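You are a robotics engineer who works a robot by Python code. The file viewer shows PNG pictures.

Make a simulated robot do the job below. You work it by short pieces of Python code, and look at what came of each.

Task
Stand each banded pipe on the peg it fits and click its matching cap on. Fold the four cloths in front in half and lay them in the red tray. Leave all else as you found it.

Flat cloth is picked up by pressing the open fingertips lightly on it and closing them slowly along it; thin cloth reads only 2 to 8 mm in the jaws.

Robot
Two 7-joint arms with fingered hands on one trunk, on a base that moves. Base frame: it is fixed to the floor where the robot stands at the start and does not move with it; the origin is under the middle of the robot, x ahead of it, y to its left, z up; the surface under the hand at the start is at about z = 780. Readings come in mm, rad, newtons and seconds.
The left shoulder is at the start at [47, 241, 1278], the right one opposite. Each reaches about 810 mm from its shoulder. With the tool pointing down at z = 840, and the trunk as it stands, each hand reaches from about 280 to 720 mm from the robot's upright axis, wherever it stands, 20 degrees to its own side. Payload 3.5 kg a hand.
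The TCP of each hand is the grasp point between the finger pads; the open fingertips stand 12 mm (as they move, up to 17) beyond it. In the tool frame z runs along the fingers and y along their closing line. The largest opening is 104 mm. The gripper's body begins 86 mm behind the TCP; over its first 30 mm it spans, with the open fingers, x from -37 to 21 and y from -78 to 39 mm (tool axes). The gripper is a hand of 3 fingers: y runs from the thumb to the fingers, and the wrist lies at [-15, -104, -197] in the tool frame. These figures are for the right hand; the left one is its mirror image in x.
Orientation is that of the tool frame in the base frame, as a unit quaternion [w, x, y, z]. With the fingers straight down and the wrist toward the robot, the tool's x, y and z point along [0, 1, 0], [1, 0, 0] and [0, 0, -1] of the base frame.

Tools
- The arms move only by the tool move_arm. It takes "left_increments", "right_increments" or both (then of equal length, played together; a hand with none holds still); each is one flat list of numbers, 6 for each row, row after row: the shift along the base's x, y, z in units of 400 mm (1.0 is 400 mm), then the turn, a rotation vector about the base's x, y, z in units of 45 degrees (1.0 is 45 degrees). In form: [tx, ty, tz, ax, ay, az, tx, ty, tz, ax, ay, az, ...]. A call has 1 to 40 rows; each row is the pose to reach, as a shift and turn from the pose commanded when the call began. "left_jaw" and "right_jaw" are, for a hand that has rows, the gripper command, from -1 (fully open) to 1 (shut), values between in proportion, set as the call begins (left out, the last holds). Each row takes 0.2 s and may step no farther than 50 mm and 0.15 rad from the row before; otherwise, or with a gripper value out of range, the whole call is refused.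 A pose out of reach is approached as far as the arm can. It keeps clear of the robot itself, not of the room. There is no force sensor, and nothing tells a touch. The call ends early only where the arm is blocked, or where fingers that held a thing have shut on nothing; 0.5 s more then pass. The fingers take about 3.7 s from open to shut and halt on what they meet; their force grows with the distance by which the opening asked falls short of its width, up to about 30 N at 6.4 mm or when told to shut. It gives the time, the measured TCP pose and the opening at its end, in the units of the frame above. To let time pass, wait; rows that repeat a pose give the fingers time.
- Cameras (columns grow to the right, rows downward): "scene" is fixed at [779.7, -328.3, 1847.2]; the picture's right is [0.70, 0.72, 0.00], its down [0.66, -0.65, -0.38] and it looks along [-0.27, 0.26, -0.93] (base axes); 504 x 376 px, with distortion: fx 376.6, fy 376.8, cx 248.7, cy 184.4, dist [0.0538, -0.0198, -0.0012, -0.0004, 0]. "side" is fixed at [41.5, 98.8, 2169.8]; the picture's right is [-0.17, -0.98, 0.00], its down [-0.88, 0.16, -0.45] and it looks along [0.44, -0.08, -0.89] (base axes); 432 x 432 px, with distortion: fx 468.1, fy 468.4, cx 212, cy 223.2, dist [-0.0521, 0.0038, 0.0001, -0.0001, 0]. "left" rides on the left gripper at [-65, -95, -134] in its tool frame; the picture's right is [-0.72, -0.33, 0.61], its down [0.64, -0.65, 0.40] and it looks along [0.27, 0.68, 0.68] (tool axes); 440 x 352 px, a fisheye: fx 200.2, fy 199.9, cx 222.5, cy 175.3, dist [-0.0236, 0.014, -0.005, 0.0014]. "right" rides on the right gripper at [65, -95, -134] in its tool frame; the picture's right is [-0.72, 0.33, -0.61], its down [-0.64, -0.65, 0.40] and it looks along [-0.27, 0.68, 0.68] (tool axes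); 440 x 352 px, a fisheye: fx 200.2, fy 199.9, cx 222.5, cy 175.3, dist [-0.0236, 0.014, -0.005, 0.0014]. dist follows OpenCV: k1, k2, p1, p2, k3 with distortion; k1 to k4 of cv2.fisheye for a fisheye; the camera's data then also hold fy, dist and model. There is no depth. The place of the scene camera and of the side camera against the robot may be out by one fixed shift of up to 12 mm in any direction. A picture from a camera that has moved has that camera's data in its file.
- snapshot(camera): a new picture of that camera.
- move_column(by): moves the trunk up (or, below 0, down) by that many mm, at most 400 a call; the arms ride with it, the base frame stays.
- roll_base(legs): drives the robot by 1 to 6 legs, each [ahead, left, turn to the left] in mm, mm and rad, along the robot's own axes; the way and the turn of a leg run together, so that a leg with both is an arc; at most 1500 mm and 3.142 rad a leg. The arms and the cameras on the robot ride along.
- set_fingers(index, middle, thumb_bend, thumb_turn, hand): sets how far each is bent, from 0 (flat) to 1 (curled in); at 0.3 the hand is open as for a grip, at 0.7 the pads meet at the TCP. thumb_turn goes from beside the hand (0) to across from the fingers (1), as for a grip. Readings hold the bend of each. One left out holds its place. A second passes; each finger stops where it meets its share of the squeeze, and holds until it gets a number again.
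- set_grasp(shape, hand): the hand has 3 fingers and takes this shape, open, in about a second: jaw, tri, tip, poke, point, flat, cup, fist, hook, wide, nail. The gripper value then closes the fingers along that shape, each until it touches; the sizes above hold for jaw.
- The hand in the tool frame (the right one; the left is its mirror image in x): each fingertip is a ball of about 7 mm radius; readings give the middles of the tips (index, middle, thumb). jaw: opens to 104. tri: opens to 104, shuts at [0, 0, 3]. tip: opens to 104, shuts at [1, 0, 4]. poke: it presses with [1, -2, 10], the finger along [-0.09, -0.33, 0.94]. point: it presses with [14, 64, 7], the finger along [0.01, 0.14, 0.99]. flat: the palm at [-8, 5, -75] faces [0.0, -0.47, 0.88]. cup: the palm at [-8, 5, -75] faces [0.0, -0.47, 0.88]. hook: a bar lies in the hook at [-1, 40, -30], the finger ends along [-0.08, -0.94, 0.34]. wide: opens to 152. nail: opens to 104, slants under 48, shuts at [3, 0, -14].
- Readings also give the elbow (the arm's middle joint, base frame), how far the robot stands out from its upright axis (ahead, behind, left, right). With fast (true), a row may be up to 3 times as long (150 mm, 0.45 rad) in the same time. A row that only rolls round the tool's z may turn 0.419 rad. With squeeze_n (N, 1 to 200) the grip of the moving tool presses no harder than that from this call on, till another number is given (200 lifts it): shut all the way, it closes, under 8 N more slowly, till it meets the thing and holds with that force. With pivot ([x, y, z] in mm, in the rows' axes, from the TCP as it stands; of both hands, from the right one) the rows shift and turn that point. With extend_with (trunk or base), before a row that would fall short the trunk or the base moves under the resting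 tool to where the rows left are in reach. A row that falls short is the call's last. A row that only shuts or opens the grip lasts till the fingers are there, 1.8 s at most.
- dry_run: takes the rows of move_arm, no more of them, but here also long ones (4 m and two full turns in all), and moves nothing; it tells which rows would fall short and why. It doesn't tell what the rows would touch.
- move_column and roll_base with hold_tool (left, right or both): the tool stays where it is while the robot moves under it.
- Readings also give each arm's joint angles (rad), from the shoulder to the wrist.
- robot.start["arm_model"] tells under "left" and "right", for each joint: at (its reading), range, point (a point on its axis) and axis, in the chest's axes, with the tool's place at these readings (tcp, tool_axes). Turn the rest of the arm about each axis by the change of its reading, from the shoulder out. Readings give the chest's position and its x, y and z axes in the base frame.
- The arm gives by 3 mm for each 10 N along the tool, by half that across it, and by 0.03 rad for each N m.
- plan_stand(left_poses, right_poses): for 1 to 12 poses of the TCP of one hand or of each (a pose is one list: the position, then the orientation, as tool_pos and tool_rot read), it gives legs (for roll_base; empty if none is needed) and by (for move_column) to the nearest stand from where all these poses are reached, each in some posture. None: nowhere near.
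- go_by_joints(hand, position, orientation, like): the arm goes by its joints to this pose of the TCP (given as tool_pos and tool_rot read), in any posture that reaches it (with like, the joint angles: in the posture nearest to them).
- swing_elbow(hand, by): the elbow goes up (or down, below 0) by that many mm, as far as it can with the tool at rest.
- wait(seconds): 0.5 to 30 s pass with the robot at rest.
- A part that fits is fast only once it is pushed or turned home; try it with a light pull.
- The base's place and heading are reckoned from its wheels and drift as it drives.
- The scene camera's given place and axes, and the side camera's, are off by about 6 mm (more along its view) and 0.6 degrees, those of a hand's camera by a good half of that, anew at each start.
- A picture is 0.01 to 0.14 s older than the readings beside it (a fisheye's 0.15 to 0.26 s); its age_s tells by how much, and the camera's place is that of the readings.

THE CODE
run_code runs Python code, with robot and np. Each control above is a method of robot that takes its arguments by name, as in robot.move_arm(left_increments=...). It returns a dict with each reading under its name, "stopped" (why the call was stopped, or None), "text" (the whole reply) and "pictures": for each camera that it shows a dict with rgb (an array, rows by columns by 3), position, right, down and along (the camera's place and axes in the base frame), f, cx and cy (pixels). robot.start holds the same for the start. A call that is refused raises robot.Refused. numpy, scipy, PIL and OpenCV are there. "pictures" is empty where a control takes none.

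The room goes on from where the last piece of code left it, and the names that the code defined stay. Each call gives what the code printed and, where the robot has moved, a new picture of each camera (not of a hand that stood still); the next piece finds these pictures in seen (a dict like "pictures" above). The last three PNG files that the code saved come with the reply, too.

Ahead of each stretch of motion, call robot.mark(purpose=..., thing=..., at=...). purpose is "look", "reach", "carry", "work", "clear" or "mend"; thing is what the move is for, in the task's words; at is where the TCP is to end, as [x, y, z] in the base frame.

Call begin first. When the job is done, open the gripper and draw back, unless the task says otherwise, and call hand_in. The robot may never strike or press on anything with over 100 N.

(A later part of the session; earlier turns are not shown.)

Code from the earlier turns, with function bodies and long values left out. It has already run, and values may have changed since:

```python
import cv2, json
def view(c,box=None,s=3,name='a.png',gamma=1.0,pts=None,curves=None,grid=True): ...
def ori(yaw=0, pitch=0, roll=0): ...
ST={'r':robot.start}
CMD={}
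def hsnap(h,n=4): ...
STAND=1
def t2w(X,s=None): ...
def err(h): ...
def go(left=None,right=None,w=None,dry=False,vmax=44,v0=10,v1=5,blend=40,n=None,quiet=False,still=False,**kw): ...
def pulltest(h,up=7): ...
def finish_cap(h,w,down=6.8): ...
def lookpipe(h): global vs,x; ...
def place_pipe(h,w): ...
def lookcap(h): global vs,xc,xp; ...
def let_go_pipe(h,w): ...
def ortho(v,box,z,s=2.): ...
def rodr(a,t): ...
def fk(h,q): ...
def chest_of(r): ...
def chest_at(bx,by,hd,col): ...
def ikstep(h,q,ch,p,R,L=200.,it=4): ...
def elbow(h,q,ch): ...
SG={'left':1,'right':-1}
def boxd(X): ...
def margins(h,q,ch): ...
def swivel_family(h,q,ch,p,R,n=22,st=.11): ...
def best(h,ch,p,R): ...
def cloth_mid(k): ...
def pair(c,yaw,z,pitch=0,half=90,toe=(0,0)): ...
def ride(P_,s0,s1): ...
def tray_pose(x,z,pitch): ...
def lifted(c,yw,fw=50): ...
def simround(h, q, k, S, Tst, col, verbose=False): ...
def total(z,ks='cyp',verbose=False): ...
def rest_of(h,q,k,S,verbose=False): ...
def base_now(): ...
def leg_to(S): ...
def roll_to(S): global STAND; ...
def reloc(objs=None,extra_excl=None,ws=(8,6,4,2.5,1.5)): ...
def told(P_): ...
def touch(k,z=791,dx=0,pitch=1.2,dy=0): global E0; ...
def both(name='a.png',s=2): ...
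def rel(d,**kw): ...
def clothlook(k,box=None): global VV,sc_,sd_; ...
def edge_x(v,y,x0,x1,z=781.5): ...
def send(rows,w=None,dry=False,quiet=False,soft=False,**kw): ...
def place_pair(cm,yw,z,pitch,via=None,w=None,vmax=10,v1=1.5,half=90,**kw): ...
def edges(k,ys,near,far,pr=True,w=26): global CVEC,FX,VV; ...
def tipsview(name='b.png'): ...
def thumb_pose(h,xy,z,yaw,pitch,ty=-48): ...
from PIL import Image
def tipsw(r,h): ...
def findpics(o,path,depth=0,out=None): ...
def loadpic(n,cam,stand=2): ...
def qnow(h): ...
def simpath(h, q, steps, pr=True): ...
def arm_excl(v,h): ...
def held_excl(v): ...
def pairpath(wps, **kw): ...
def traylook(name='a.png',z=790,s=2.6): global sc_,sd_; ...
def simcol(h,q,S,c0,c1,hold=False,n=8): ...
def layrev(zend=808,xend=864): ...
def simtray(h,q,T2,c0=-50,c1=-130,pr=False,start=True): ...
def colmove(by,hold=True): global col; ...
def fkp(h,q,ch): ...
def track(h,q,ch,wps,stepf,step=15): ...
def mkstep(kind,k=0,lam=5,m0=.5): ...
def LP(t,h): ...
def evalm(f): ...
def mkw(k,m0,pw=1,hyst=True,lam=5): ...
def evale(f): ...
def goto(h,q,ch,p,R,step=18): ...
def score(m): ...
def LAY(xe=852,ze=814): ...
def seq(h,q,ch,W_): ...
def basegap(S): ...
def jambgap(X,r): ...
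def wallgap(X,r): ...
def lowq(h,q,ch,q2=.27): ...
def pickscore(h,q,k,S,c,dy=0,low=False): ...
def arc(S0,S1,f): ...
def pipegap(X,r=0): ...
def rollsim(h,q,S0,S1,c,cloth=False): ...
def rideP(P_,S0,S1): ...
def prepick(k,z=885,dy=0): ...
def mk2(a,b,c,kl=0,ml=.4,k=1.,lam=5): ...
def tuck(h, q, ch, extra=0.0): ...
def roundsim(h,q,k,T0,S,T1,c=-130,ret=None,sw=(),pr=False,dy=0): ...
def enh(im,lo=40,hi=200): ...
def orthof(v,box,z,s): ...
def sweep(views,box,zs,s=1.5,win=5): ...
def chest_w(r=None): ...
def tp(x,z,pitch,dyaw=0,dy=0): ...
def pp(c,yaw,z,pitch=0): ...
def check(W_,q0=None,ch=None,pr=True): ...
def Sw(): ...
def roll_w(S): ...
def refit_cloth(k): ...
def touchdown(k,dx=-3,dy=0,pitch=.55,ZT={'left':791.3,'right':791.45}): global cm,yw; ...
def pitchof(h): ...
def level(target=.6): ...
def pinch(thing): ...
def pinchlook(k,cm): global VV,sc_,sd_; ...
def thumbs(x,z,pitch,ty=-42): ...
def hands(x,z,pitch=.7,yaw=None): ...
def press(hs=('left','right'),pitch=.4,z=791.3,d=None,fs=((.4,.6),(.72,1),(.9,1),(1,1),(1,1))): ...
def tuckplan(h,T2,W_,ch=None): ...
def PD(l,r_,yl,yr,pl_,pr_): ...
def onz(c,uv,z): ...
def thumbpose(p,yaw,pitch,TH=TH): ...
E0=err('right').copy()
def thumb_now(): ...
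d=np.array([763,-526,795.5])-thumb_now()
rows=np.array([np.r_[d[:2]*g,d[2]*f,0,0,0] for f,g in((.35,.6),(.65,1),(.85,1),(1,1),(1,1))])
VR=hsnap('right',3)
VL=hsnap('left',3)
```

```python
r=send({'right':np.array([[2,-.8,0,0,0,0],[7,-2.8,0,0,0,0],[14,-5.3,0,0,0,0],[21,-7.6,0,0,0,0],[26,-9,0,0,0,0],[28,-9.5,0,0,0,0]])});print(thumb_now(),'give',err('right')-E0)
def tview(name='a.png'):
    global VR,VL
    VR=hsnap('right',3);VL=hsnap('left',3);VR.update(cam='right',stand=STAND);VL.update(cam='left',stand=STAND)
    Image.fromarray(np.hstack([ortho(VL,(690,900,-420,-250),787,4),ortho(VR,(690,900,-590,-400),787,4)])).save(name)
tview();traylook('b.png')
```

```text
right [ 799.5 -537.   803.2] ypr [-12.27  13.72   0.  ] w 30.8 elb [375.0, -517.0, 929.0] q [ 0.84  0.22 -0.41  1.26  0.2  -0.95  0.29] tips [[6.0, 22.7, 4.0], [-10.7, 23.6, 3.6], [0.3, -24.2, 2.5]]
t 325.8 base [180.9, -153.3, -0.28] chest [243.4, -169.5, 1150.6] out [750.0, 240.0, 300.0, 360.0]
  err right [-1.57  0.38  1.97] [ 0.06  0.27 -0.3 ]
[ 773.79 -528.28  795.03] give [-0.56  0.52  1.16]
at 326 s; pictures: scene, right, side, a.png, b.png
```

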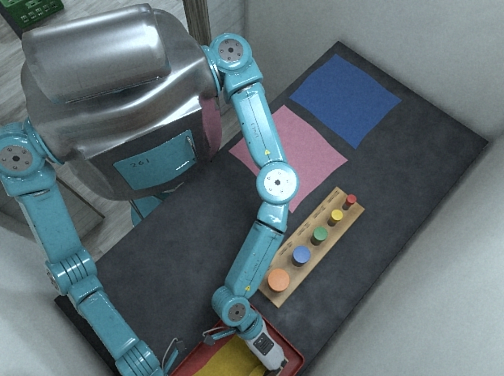

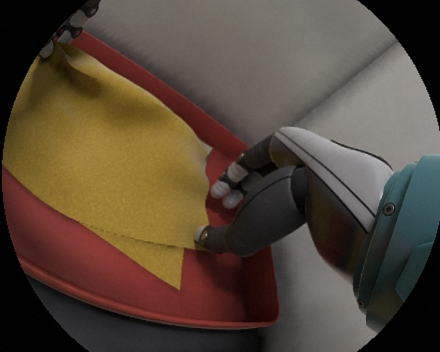

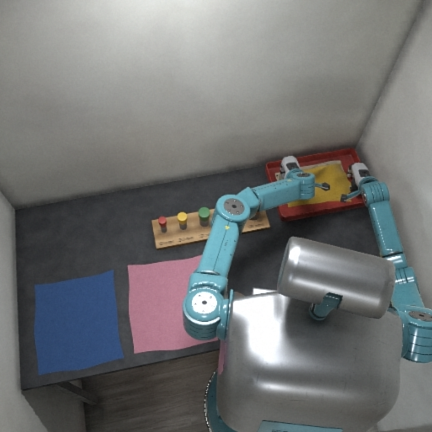

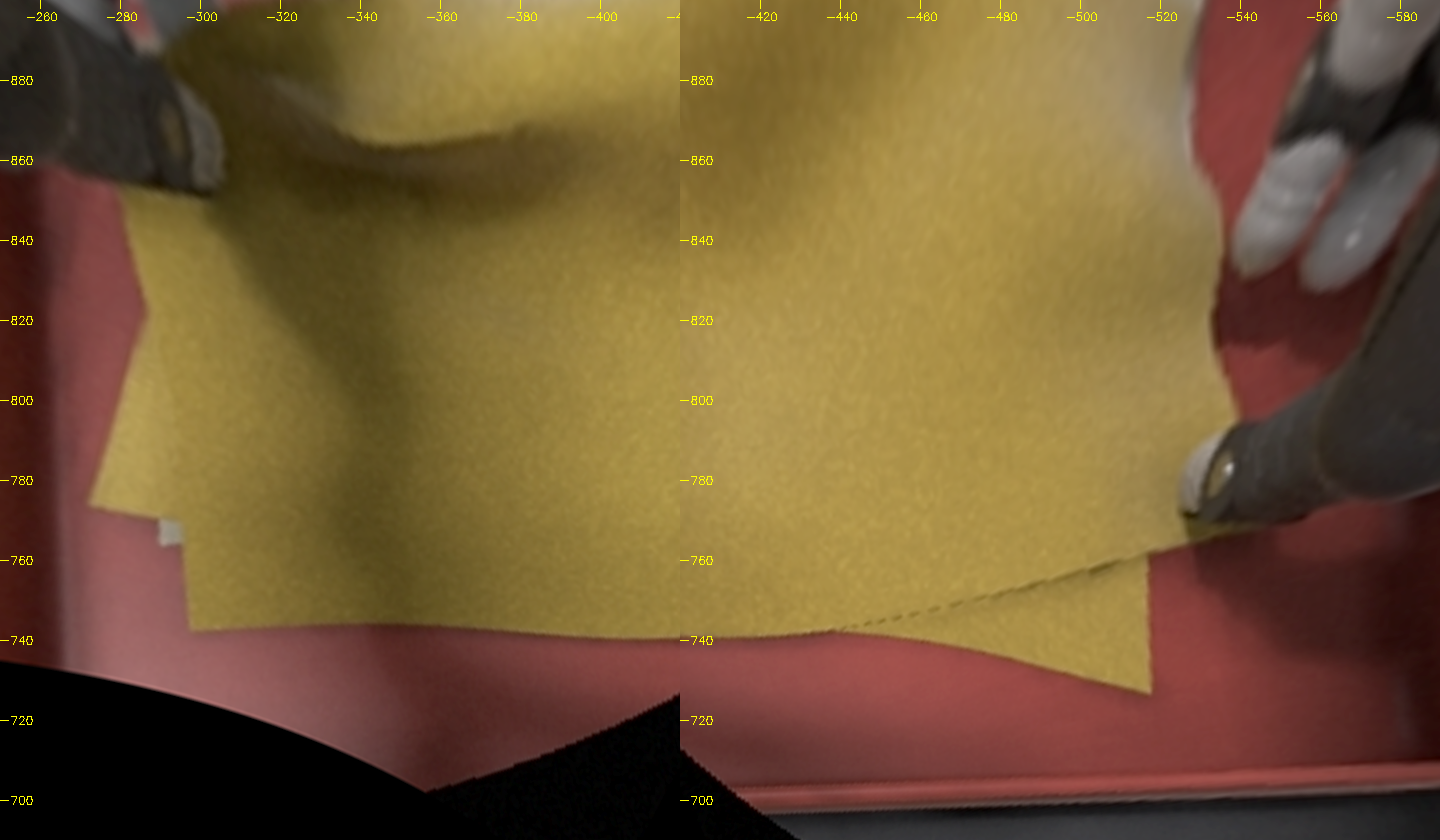

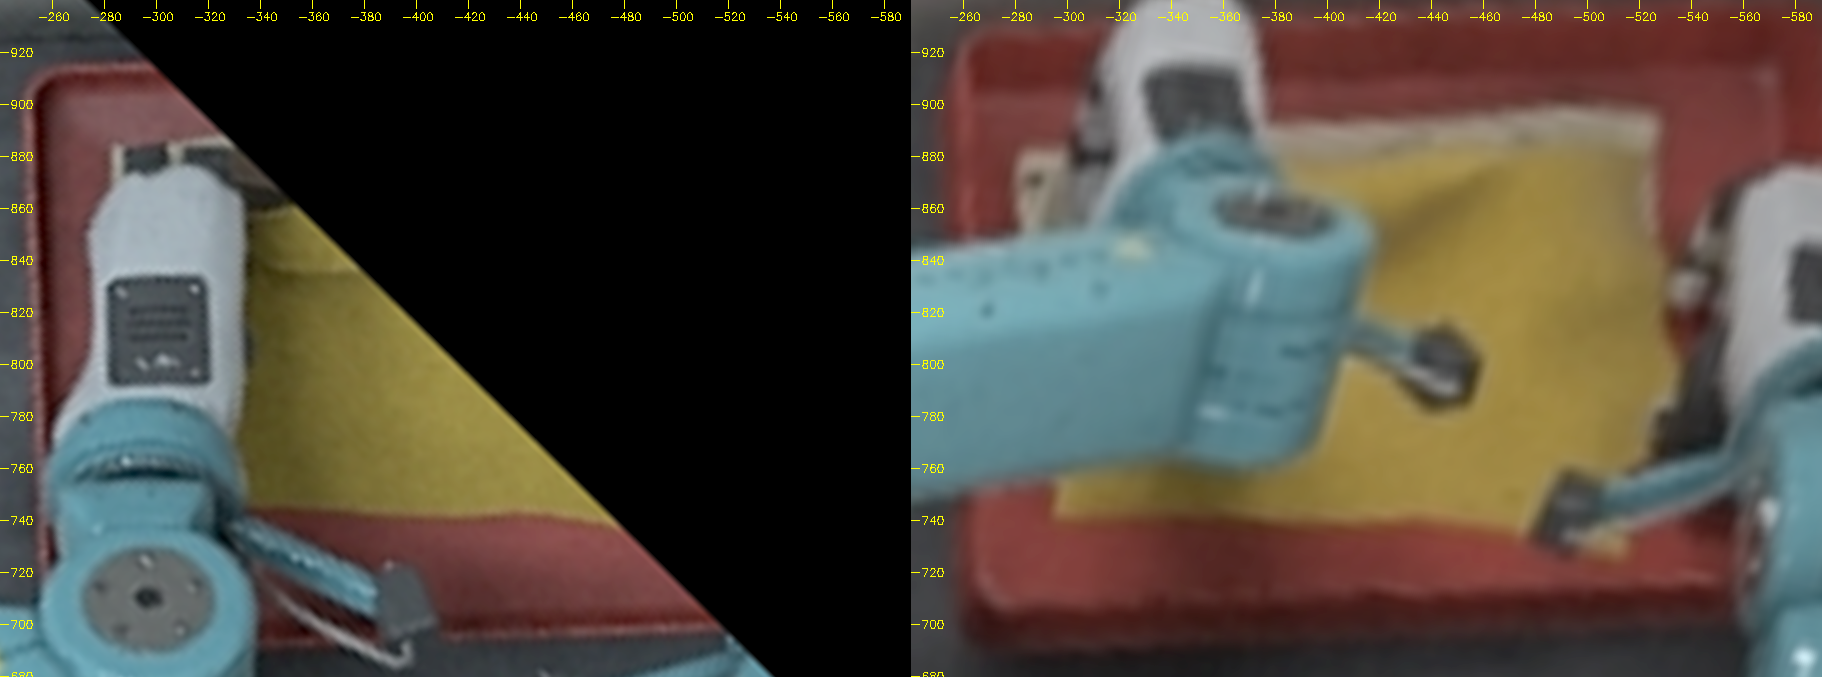

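```python
def th(h): return t2w(tipsw(ST['r'],h)[3])[2]
TH0=np.array([0,-22.7,3.5])
WR=[thumbpose((774,-528,805),-12,14,TH0),thumbpose((755,-518,808),-10,14,TH0),thumbpose((737.5,-509,800),-8,14,TH0)]
WL=[(np.array([846,-313,840.]),ori(2,13)),(np.array([830,-312,855.]),ori(2,15)),thumbpose((768,-308,834),2,19,TH0),thumbpose((752,-307,800),2,20,TH0)]
ch=chest_w()
for h,W in(('right',WR),('left',WL)):
    q=qnow(h)
    for p in W: q,s,m=goto(h,q,ch,*p);print(h,p[0].round(),round(m['wall']),round(s),q.round(2))
robot.mark(purpose='mend',thing='yellow cloth',at=[float(x) for x in told(WR[-1])[0]])
r=go(right=[told(p) for p in WR],w={'left':32},vmax=12,v0=6,v1=4,blend=8,dry=True);print(r)
```

```text
right [ 795. -532.  814.] 39 34 [ 0.84  0.23 -0.41  1.3   0.21 -0.98  0.29]
right [ 776. -522.  817.] 35 30 [ 0.78  0.26 -0.41  1.42  0.23 -1.03  0.28]
right [ 758. -512.  809.] 33 28 [ 0.72  0.29 -0.41  1.5   0.25 -1.03  0.27]
left [ 846. -313.  840.] 251 36 [ 1.54 -0.   -1.74  0.99  0.58 -1.23  1.62]
left [ 830. -312.  855.] 253 46 [ 1.57  0.03 -1.75  1.13  0.55 -1.32  1.69]
left [ 788. -307.  845.] 257 52 [ 1.55  0.07 -1.81  1.35  0.44 -1.47  1.85]
left [ 772. -306.  811.] 261 48 [ 1.48  0.04 -1.86  1.34  0.38 -1.48  1.92]
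every row is in reach
at 326 s; pictures: scene, side
```

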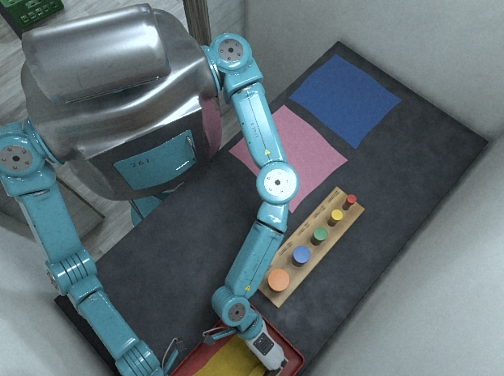

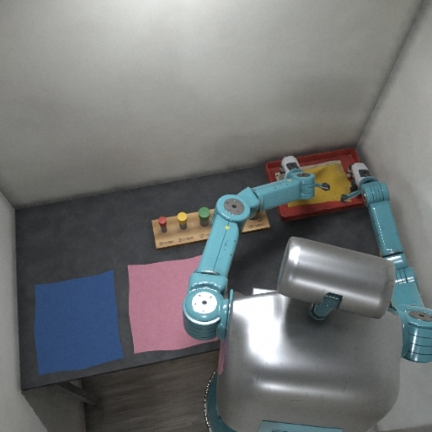

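```python
r=send({'left':np.zeros((2,6)),'right':np.array([[0,0,5,0,0,0],[0,0,9,0,0,0]])},{'left':32},soft=True)
r=go(left=[told(p) for p in WL],right=[told(p) for p in WR[1:]],vmax=20,v0=8,v1=3,blend=10,still=True)
EE={h:err(h).copy() for h in SG};print([th(h) for h in SG])
tview()
im=np.array(Image.open('a.png'))
for h,o,y1 in(('left',0,-250),('right',680,-400)):
    X=th(h);cv2.circle(im,(o+int((y1-X[1])*4),int((900-X[0])*4)),28,(0,0,255),1)
Image.fromarray(im).save('a.png');traylook('b.png')
```

```text
left [ 848.6 -315.7  819.9] ypr [ 2.38 11.93 -0.17] w 28.1 elb [600.0, -59.0, 1072.0] q [ 1.51 -0.02 -1.76  0.94  0.58 -1.19  1.63] tips [[-5.8, 23.1, 4.3], [10.8, 22.1, 3.6], [0.1, -23.2, 3.0]]
right [ 799.9 -537.2  810.4] ypr [-12.19  13.98  -0.06] w 32.0 elb [375.0, -518.0, 930.0] q [ 0.84  0.23 -0.4   1.28  0.2  -0.97  0.29] tips [[6.0, 22.7, 4.0], [-10.7, 23.6, 3.6], [0.3, -24.2, 2.5]]
t 327.0 base [180.9, -153.3, -0.28] chest [243.8, -169.7, 1150.5] out [750.0, 240.0, 300.0, 360.0]
  err left [-0.88  0.31  0.9 ] [-0.17  0.07  0.11]
  err right [-1.17  0.18  0.17] [-0.05  0.03 -0.24]
left [ 774.2 -309.6  812.2] ypr [ 2.12 20.21  0.12] w 29.3 elb [605.0, -41.0, 1066.0] q [ 1.5   0.04 -1.89  1.35  0.4  -1.48  1.95] tips [[-5.8, 23.1, 4.3], [10.9, 23.1, 4.0], [-0.1, -24.2, 3.4]]
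right [ 761.2 -515.4  808.8] ypr [-7.83 13.93 -0.11] w 31.9 elb [340.0, -526.0, 910.0] q [ 0.71  0.29 -0.41  1.51  0.25 -1.03  0.27] tips [[6.0, 22.7, 4.0], [-10.7, 23.6, 3.6], [0.3, -24.2, 2.5]]
t 329.1 base [180.9, -153.3, -0.282] chest [243.3, -169.7, 1151.7] out [710.0, 240.0, 300.0, 380.0]
  err left [-1.16  0.26  1.15] [ 0.12 -0.2   0.12]
  err right [-0.64  0.11 -0.09] [-0.09  0.08  0.11]
[array([ 749.44, -306.92,  800.65]), array([ 735.2 , -508.41,  800.55])]
at 329 s; pictures: scene, right, left, side, a.png, b.png
```

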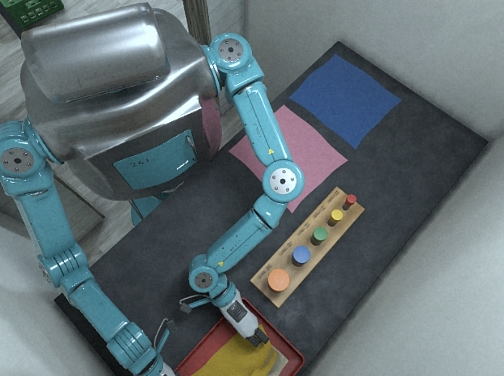

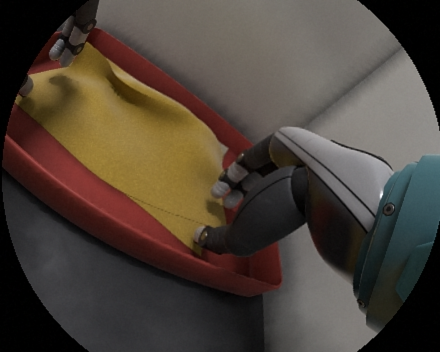

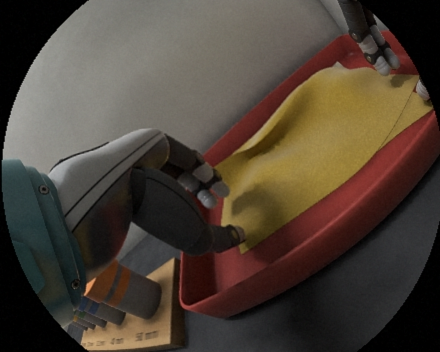

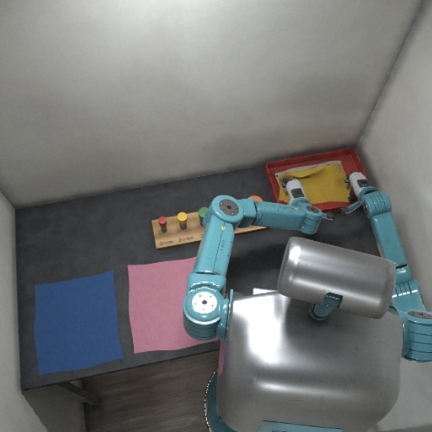

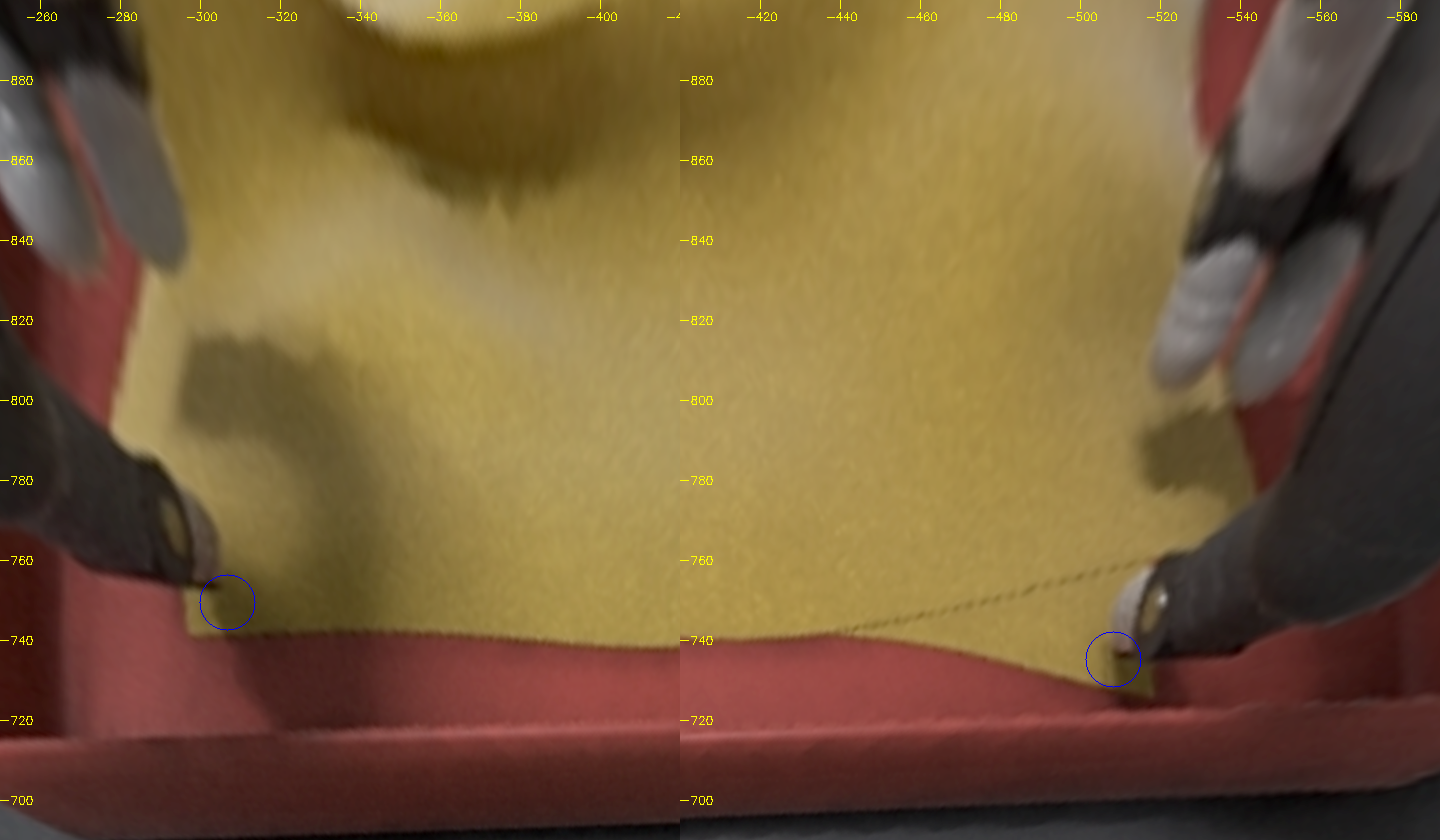

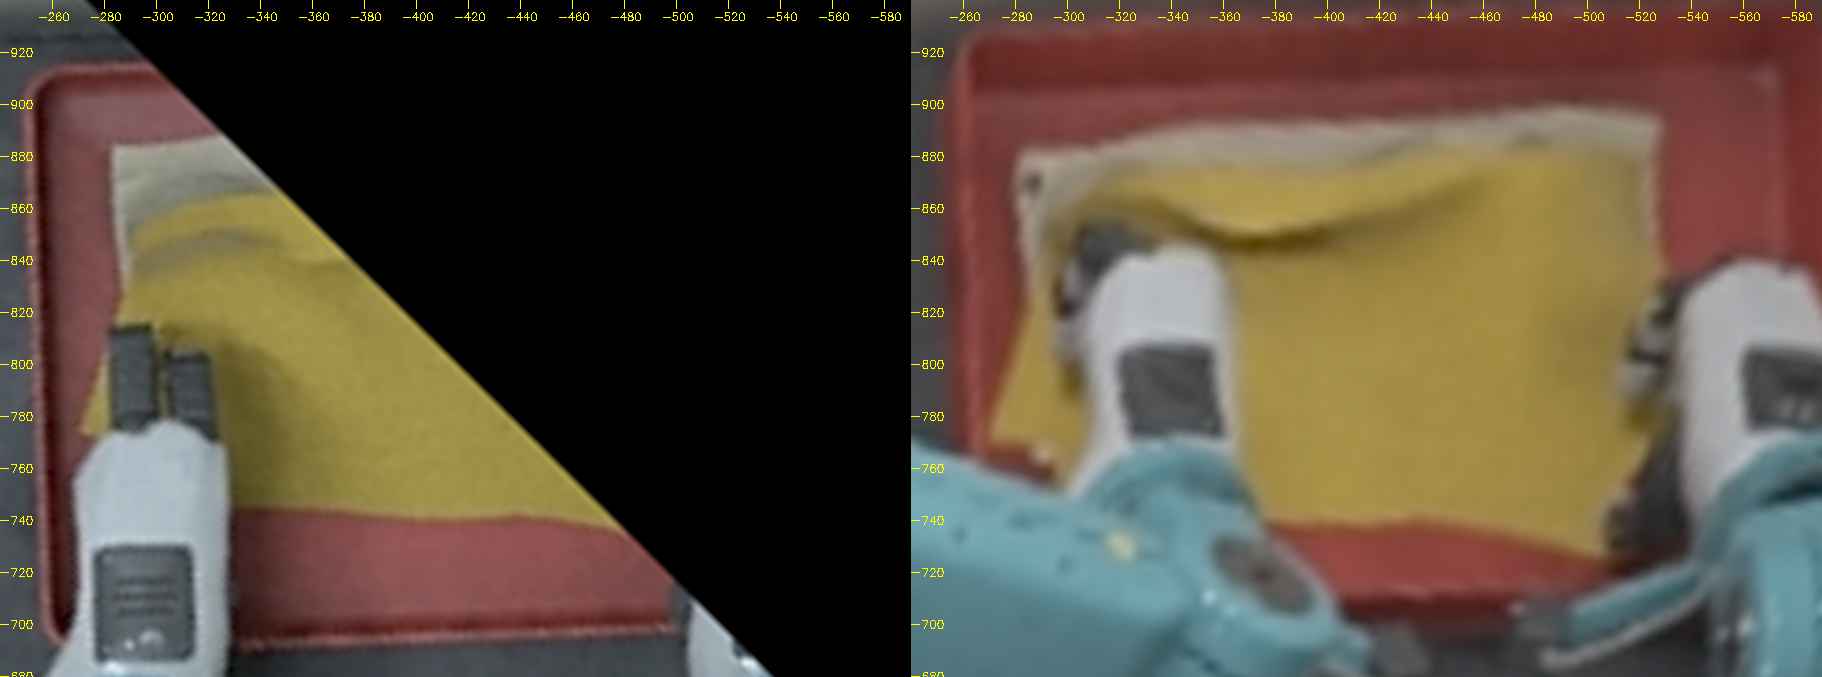

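```python
tg={'left':np.array([751,-307,792.3]),'right':np.array([737,-508,792.3])}
rows={}
for h in SG:
    d=tg[h]-th(h);rows[h]=np.array([np.r_[d[:2]*g,d[2]*f,0,0,0] for f,g in((.45,.7),(.78,1),(.93,1),(1,1),(1,1))])
r=send(rows)
for h in SG: print(h,th(h),'give',err(h)-EE[h])
```

```text
left [ 775.9 -309.6  804.7] ypr [ 1.98 20.2  -0.02] w 31.1 elb [603.0, -42.0, 1061.0] q [ 1.48  0.03 -1.89  1.32  0.39 -1.46  1.95] tips [[-5.8, 23.1, 4.3], [10.9, 23.1, 4.0], [-0.5, -23.2, 3.5]]
right [ 762.  -514.6  802.6] ypr [-7.76 13.91  0.05] w 31.9 elb [340.0, -524.0, 910.0] q [ 0.71  0.28 -0.41  1.48  0.24 -1.01  0.27] tips [[6.0, 22.7, 4.0], [-10.7, 23.6, 3.6], [-0.1, -22.5, 2.8]]
t 330.6 base [180.9, -153.3, -0.28] chest [243.0, -169.5, 1151.7] out [710.0, 240.0, 300.0, 380.0]
  err left [-1.02  0.34  2.  ] [-0.01 -0.2  -0.06]
  err right [-1.64  0.51  1.96] [0.06 0.08 0.21]
left [ 752.13 -307.24  793.4 ] give [0.14 0.08 0.85]
right [ 737.65 -508.26  794.47] give [-1.    0.39  2.05]
at 331 s; pictures: scene, right, left, side
```

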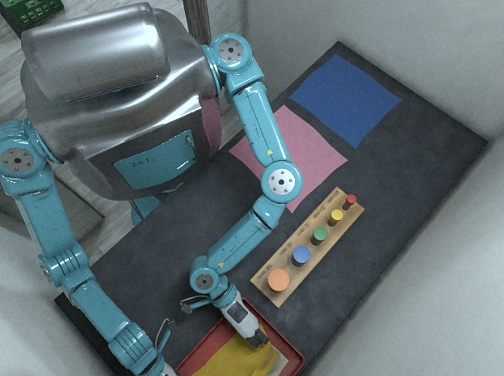

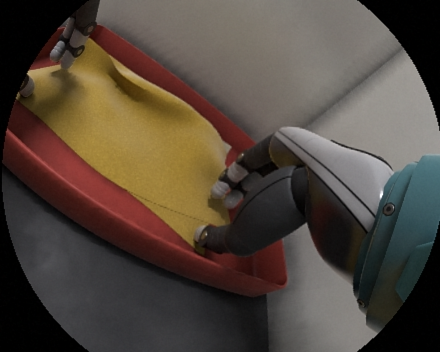

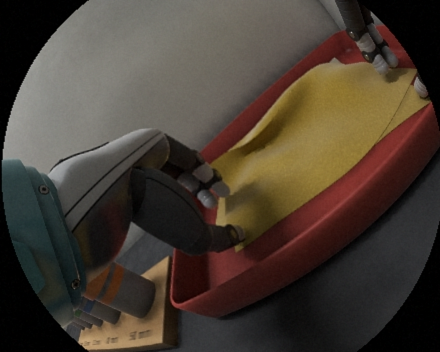

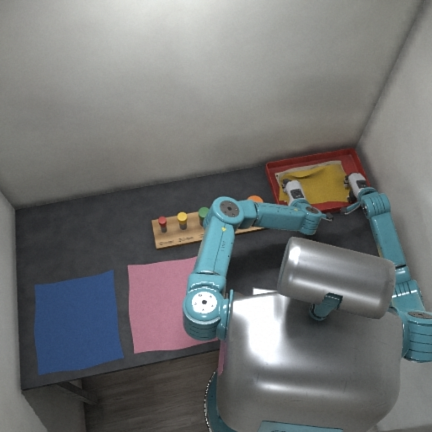

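```python
f=np.array([.06,.18,.34,.52,.70,.86,.96,1.])[:,None]
rows={'left':f*[4,11,0,0,0,0],'right':f*[6,-19,0,0,0,0]+[0,0,.6,0,0,0]}
r=send(rows)
for h in SG: print(h,th(h),'give',err(h)-EE[h])
tview();traylook('b.png')
```

```text
left [ 779.9 -299.8  805.6] ypr [ 2.15 20.2  -0.05] w 30.1 elb [606.0, -32.0, 1062.0] q [ 1.49  0.07 -1.89  1.35  0.38 -1.46  1.95] tips [[-5.8, 23.1, 4.3], [10.9, 23.1, 4.0], [0.2, -23.5, 3.7]]
right [ 768.1 -534.   802.5] ypr [-7.92 13.84 -0.02] w 33.3 elb [344.0, -532.0, 917.0] q [ 0.74  0.3  -0.4   1.42  0.29 -0.98  0.23] tips [[6.0, 22.7, 4.0], [-10.7, 23.6, 3.6], [0.1, -24.4, 3.9]]
t 332.6 base [180.9, -153.3, -0.282] chest [242.7, -169.5, 1151.8] out [720.0, 240.0, 300.0, 390.0]
  err left [-1.02 -0.86  2.9 ] [-0.04 -0.2   0.09]
  err right [-1.54  0.11  1.26] [0.   0.16 0.04]
left [ 755.9  -296.81  794.01] give [ 0.14 -1.12  1.75]
right [ 742.19 -527.19  792.88] give [-0.9  -0.01  1.35]
at 333 s; pictures: scene, right, left, side, a.png, b.png
```

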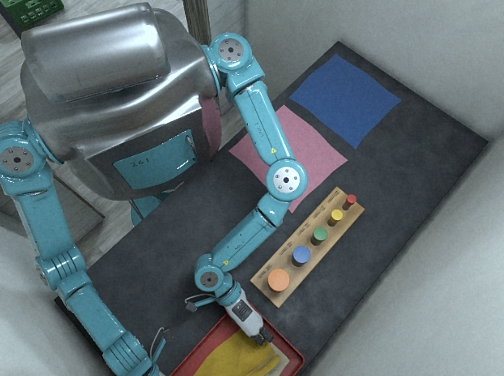

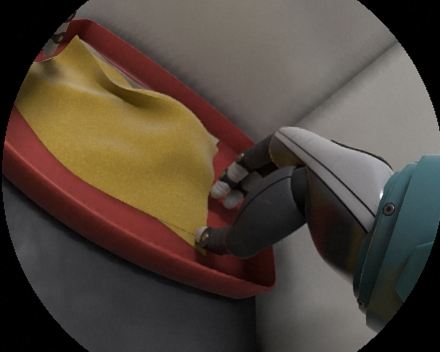

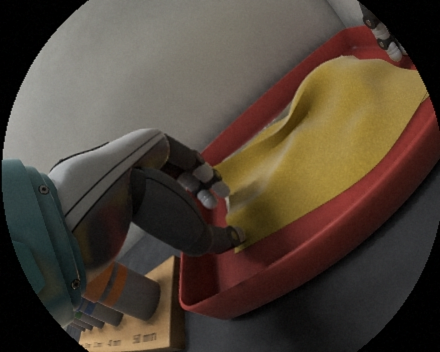

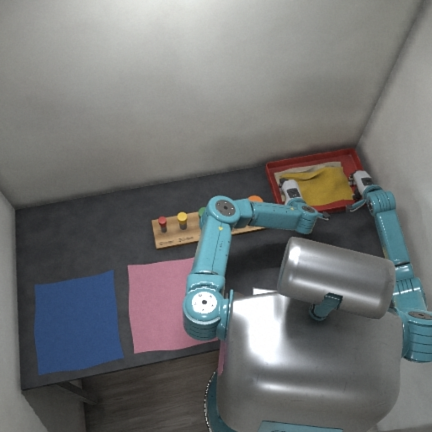

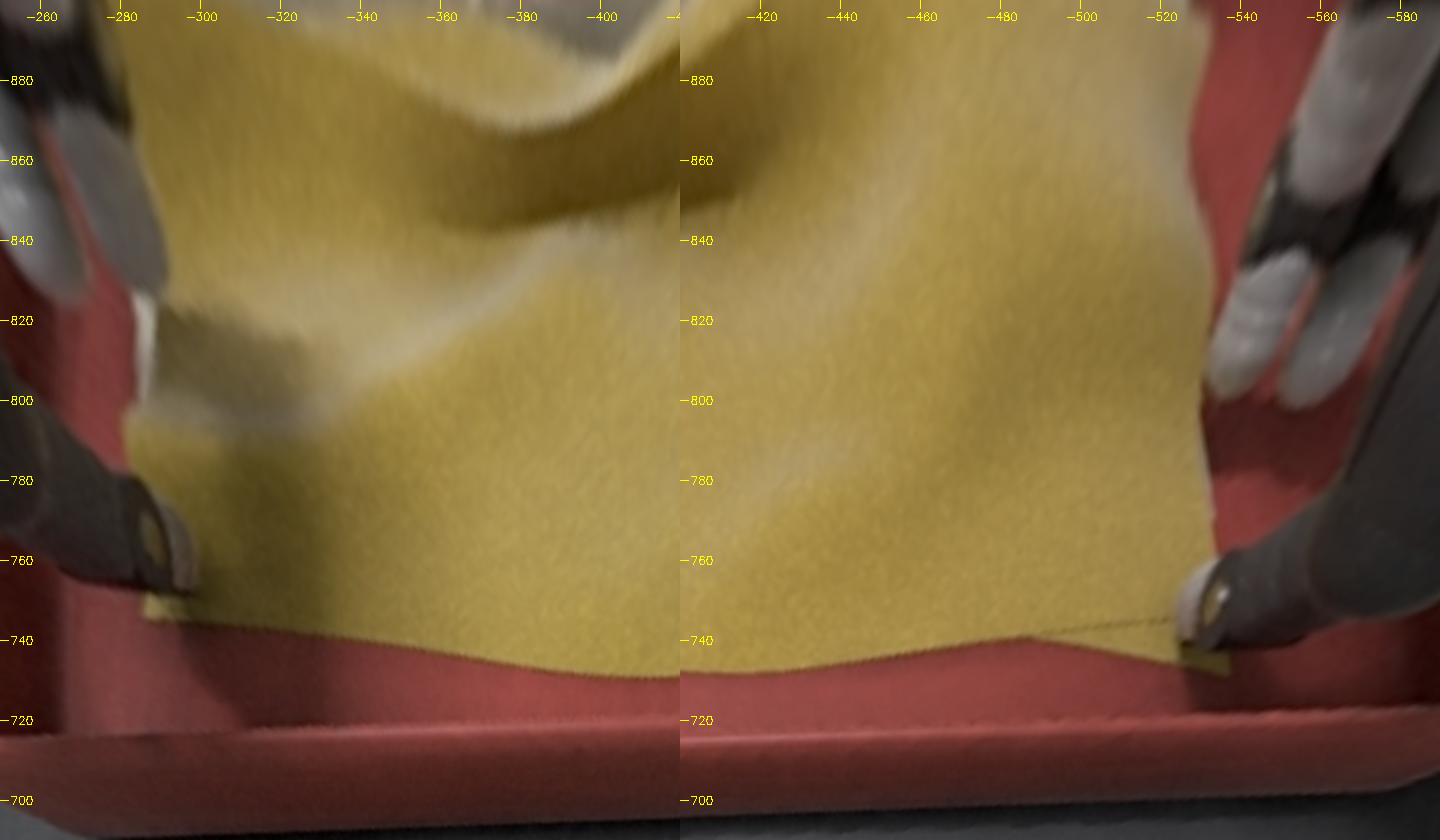

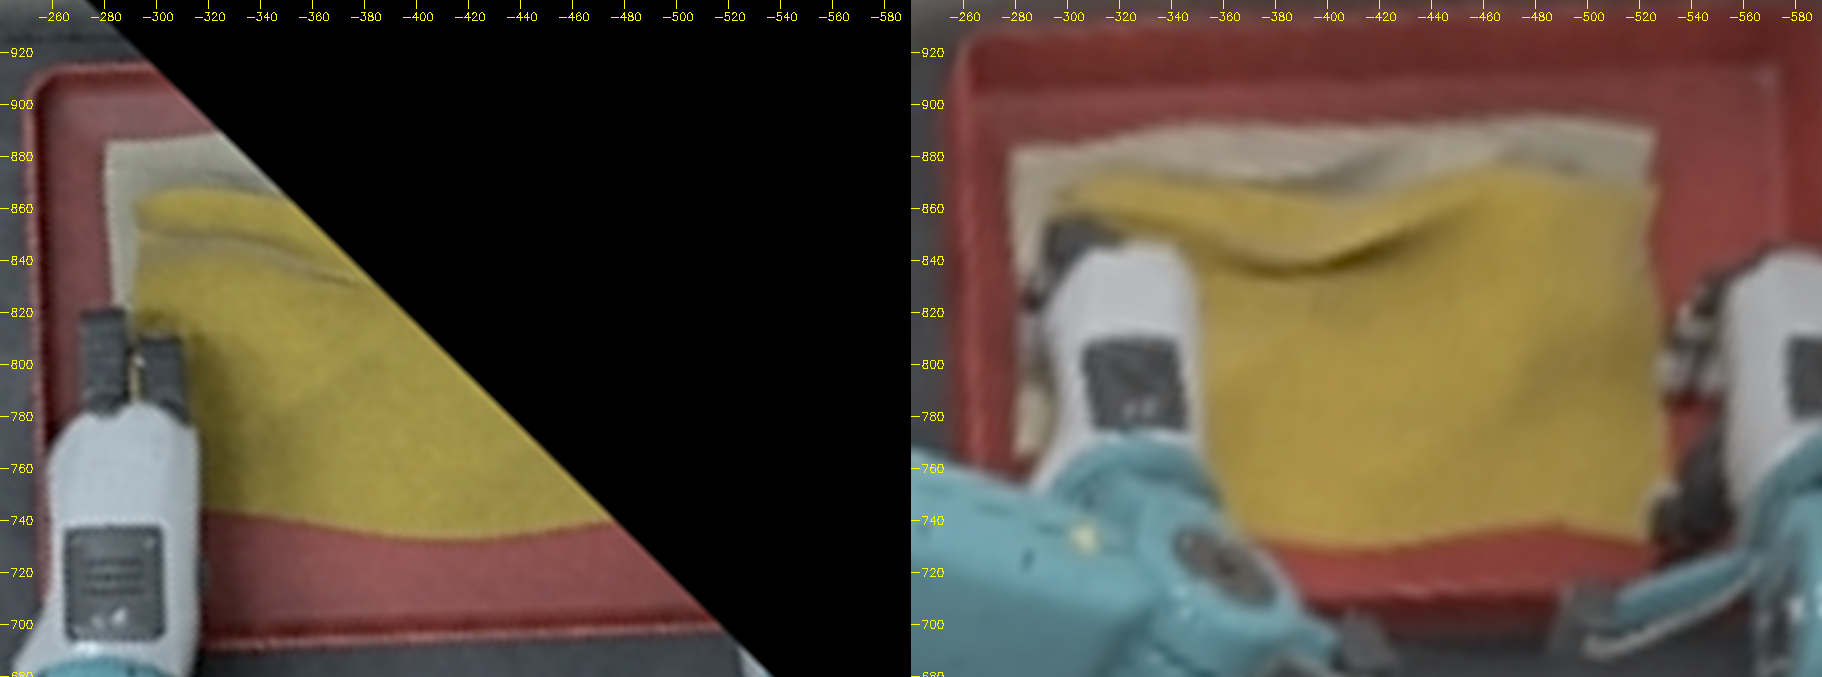

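```python
robot.mark(purpose='clear',thing='yellow cloth',at=[float(x) for x in CMD['right'][0]+[0,8,45]])
rows={'left':np.array([[0,0,5,0,0,0],[0,0,15,0,0,0],[0,-2,30,0,0,0],[0,-4,42,0,0,0]]),'right':np.array([[0,0,5,0,0,0],[0,1,15,0,0,0],[0,4,30,0,0,0],[0,8,42,0,0,0]])}
r=send(rows)
tview();traylook('b.png')
```

```text
left [ 780.  -302.5  845.6] ypr [ 1.95 20.21  0.15] w 31.3 elb [614.0, -29.0, 1085.0] q [ 1.57  0.09 -1.85  1.44  0.44 -1.52  1.91] tips [[-5.8, 23.1, 4.3], [10.9, 23.1, 4.0], [-0.2, -25.5, 3.4]]
right [ 769.1 -526.1  844.3] ypr [-7.83 13.93 -0.11] w 33.5 elb [354.0, -535.0, 923.0] q [ 0.78  0.3  -0.39  1.52  0.29 -1.11  0.25] tips [[6.0, 22.7, 4.0], [-10.7, 23.6, 3.6], [0.1, -24.4, 3.9]]
t 334.5 base [180.9, -153.3, -0.28] chest [243.6, -169.7, 1150.8] out [720.0, 240.0, 300.0, 390.0]
  err left [-0.92  0.44  0.9 ] [ 0.14 -0.2  -0.04]
  err right [-0.54  0.01  1.06] [-0.09  0.08  0.11]
at 334 s; pictures: scene, right, left, side, a.png, b.png
```

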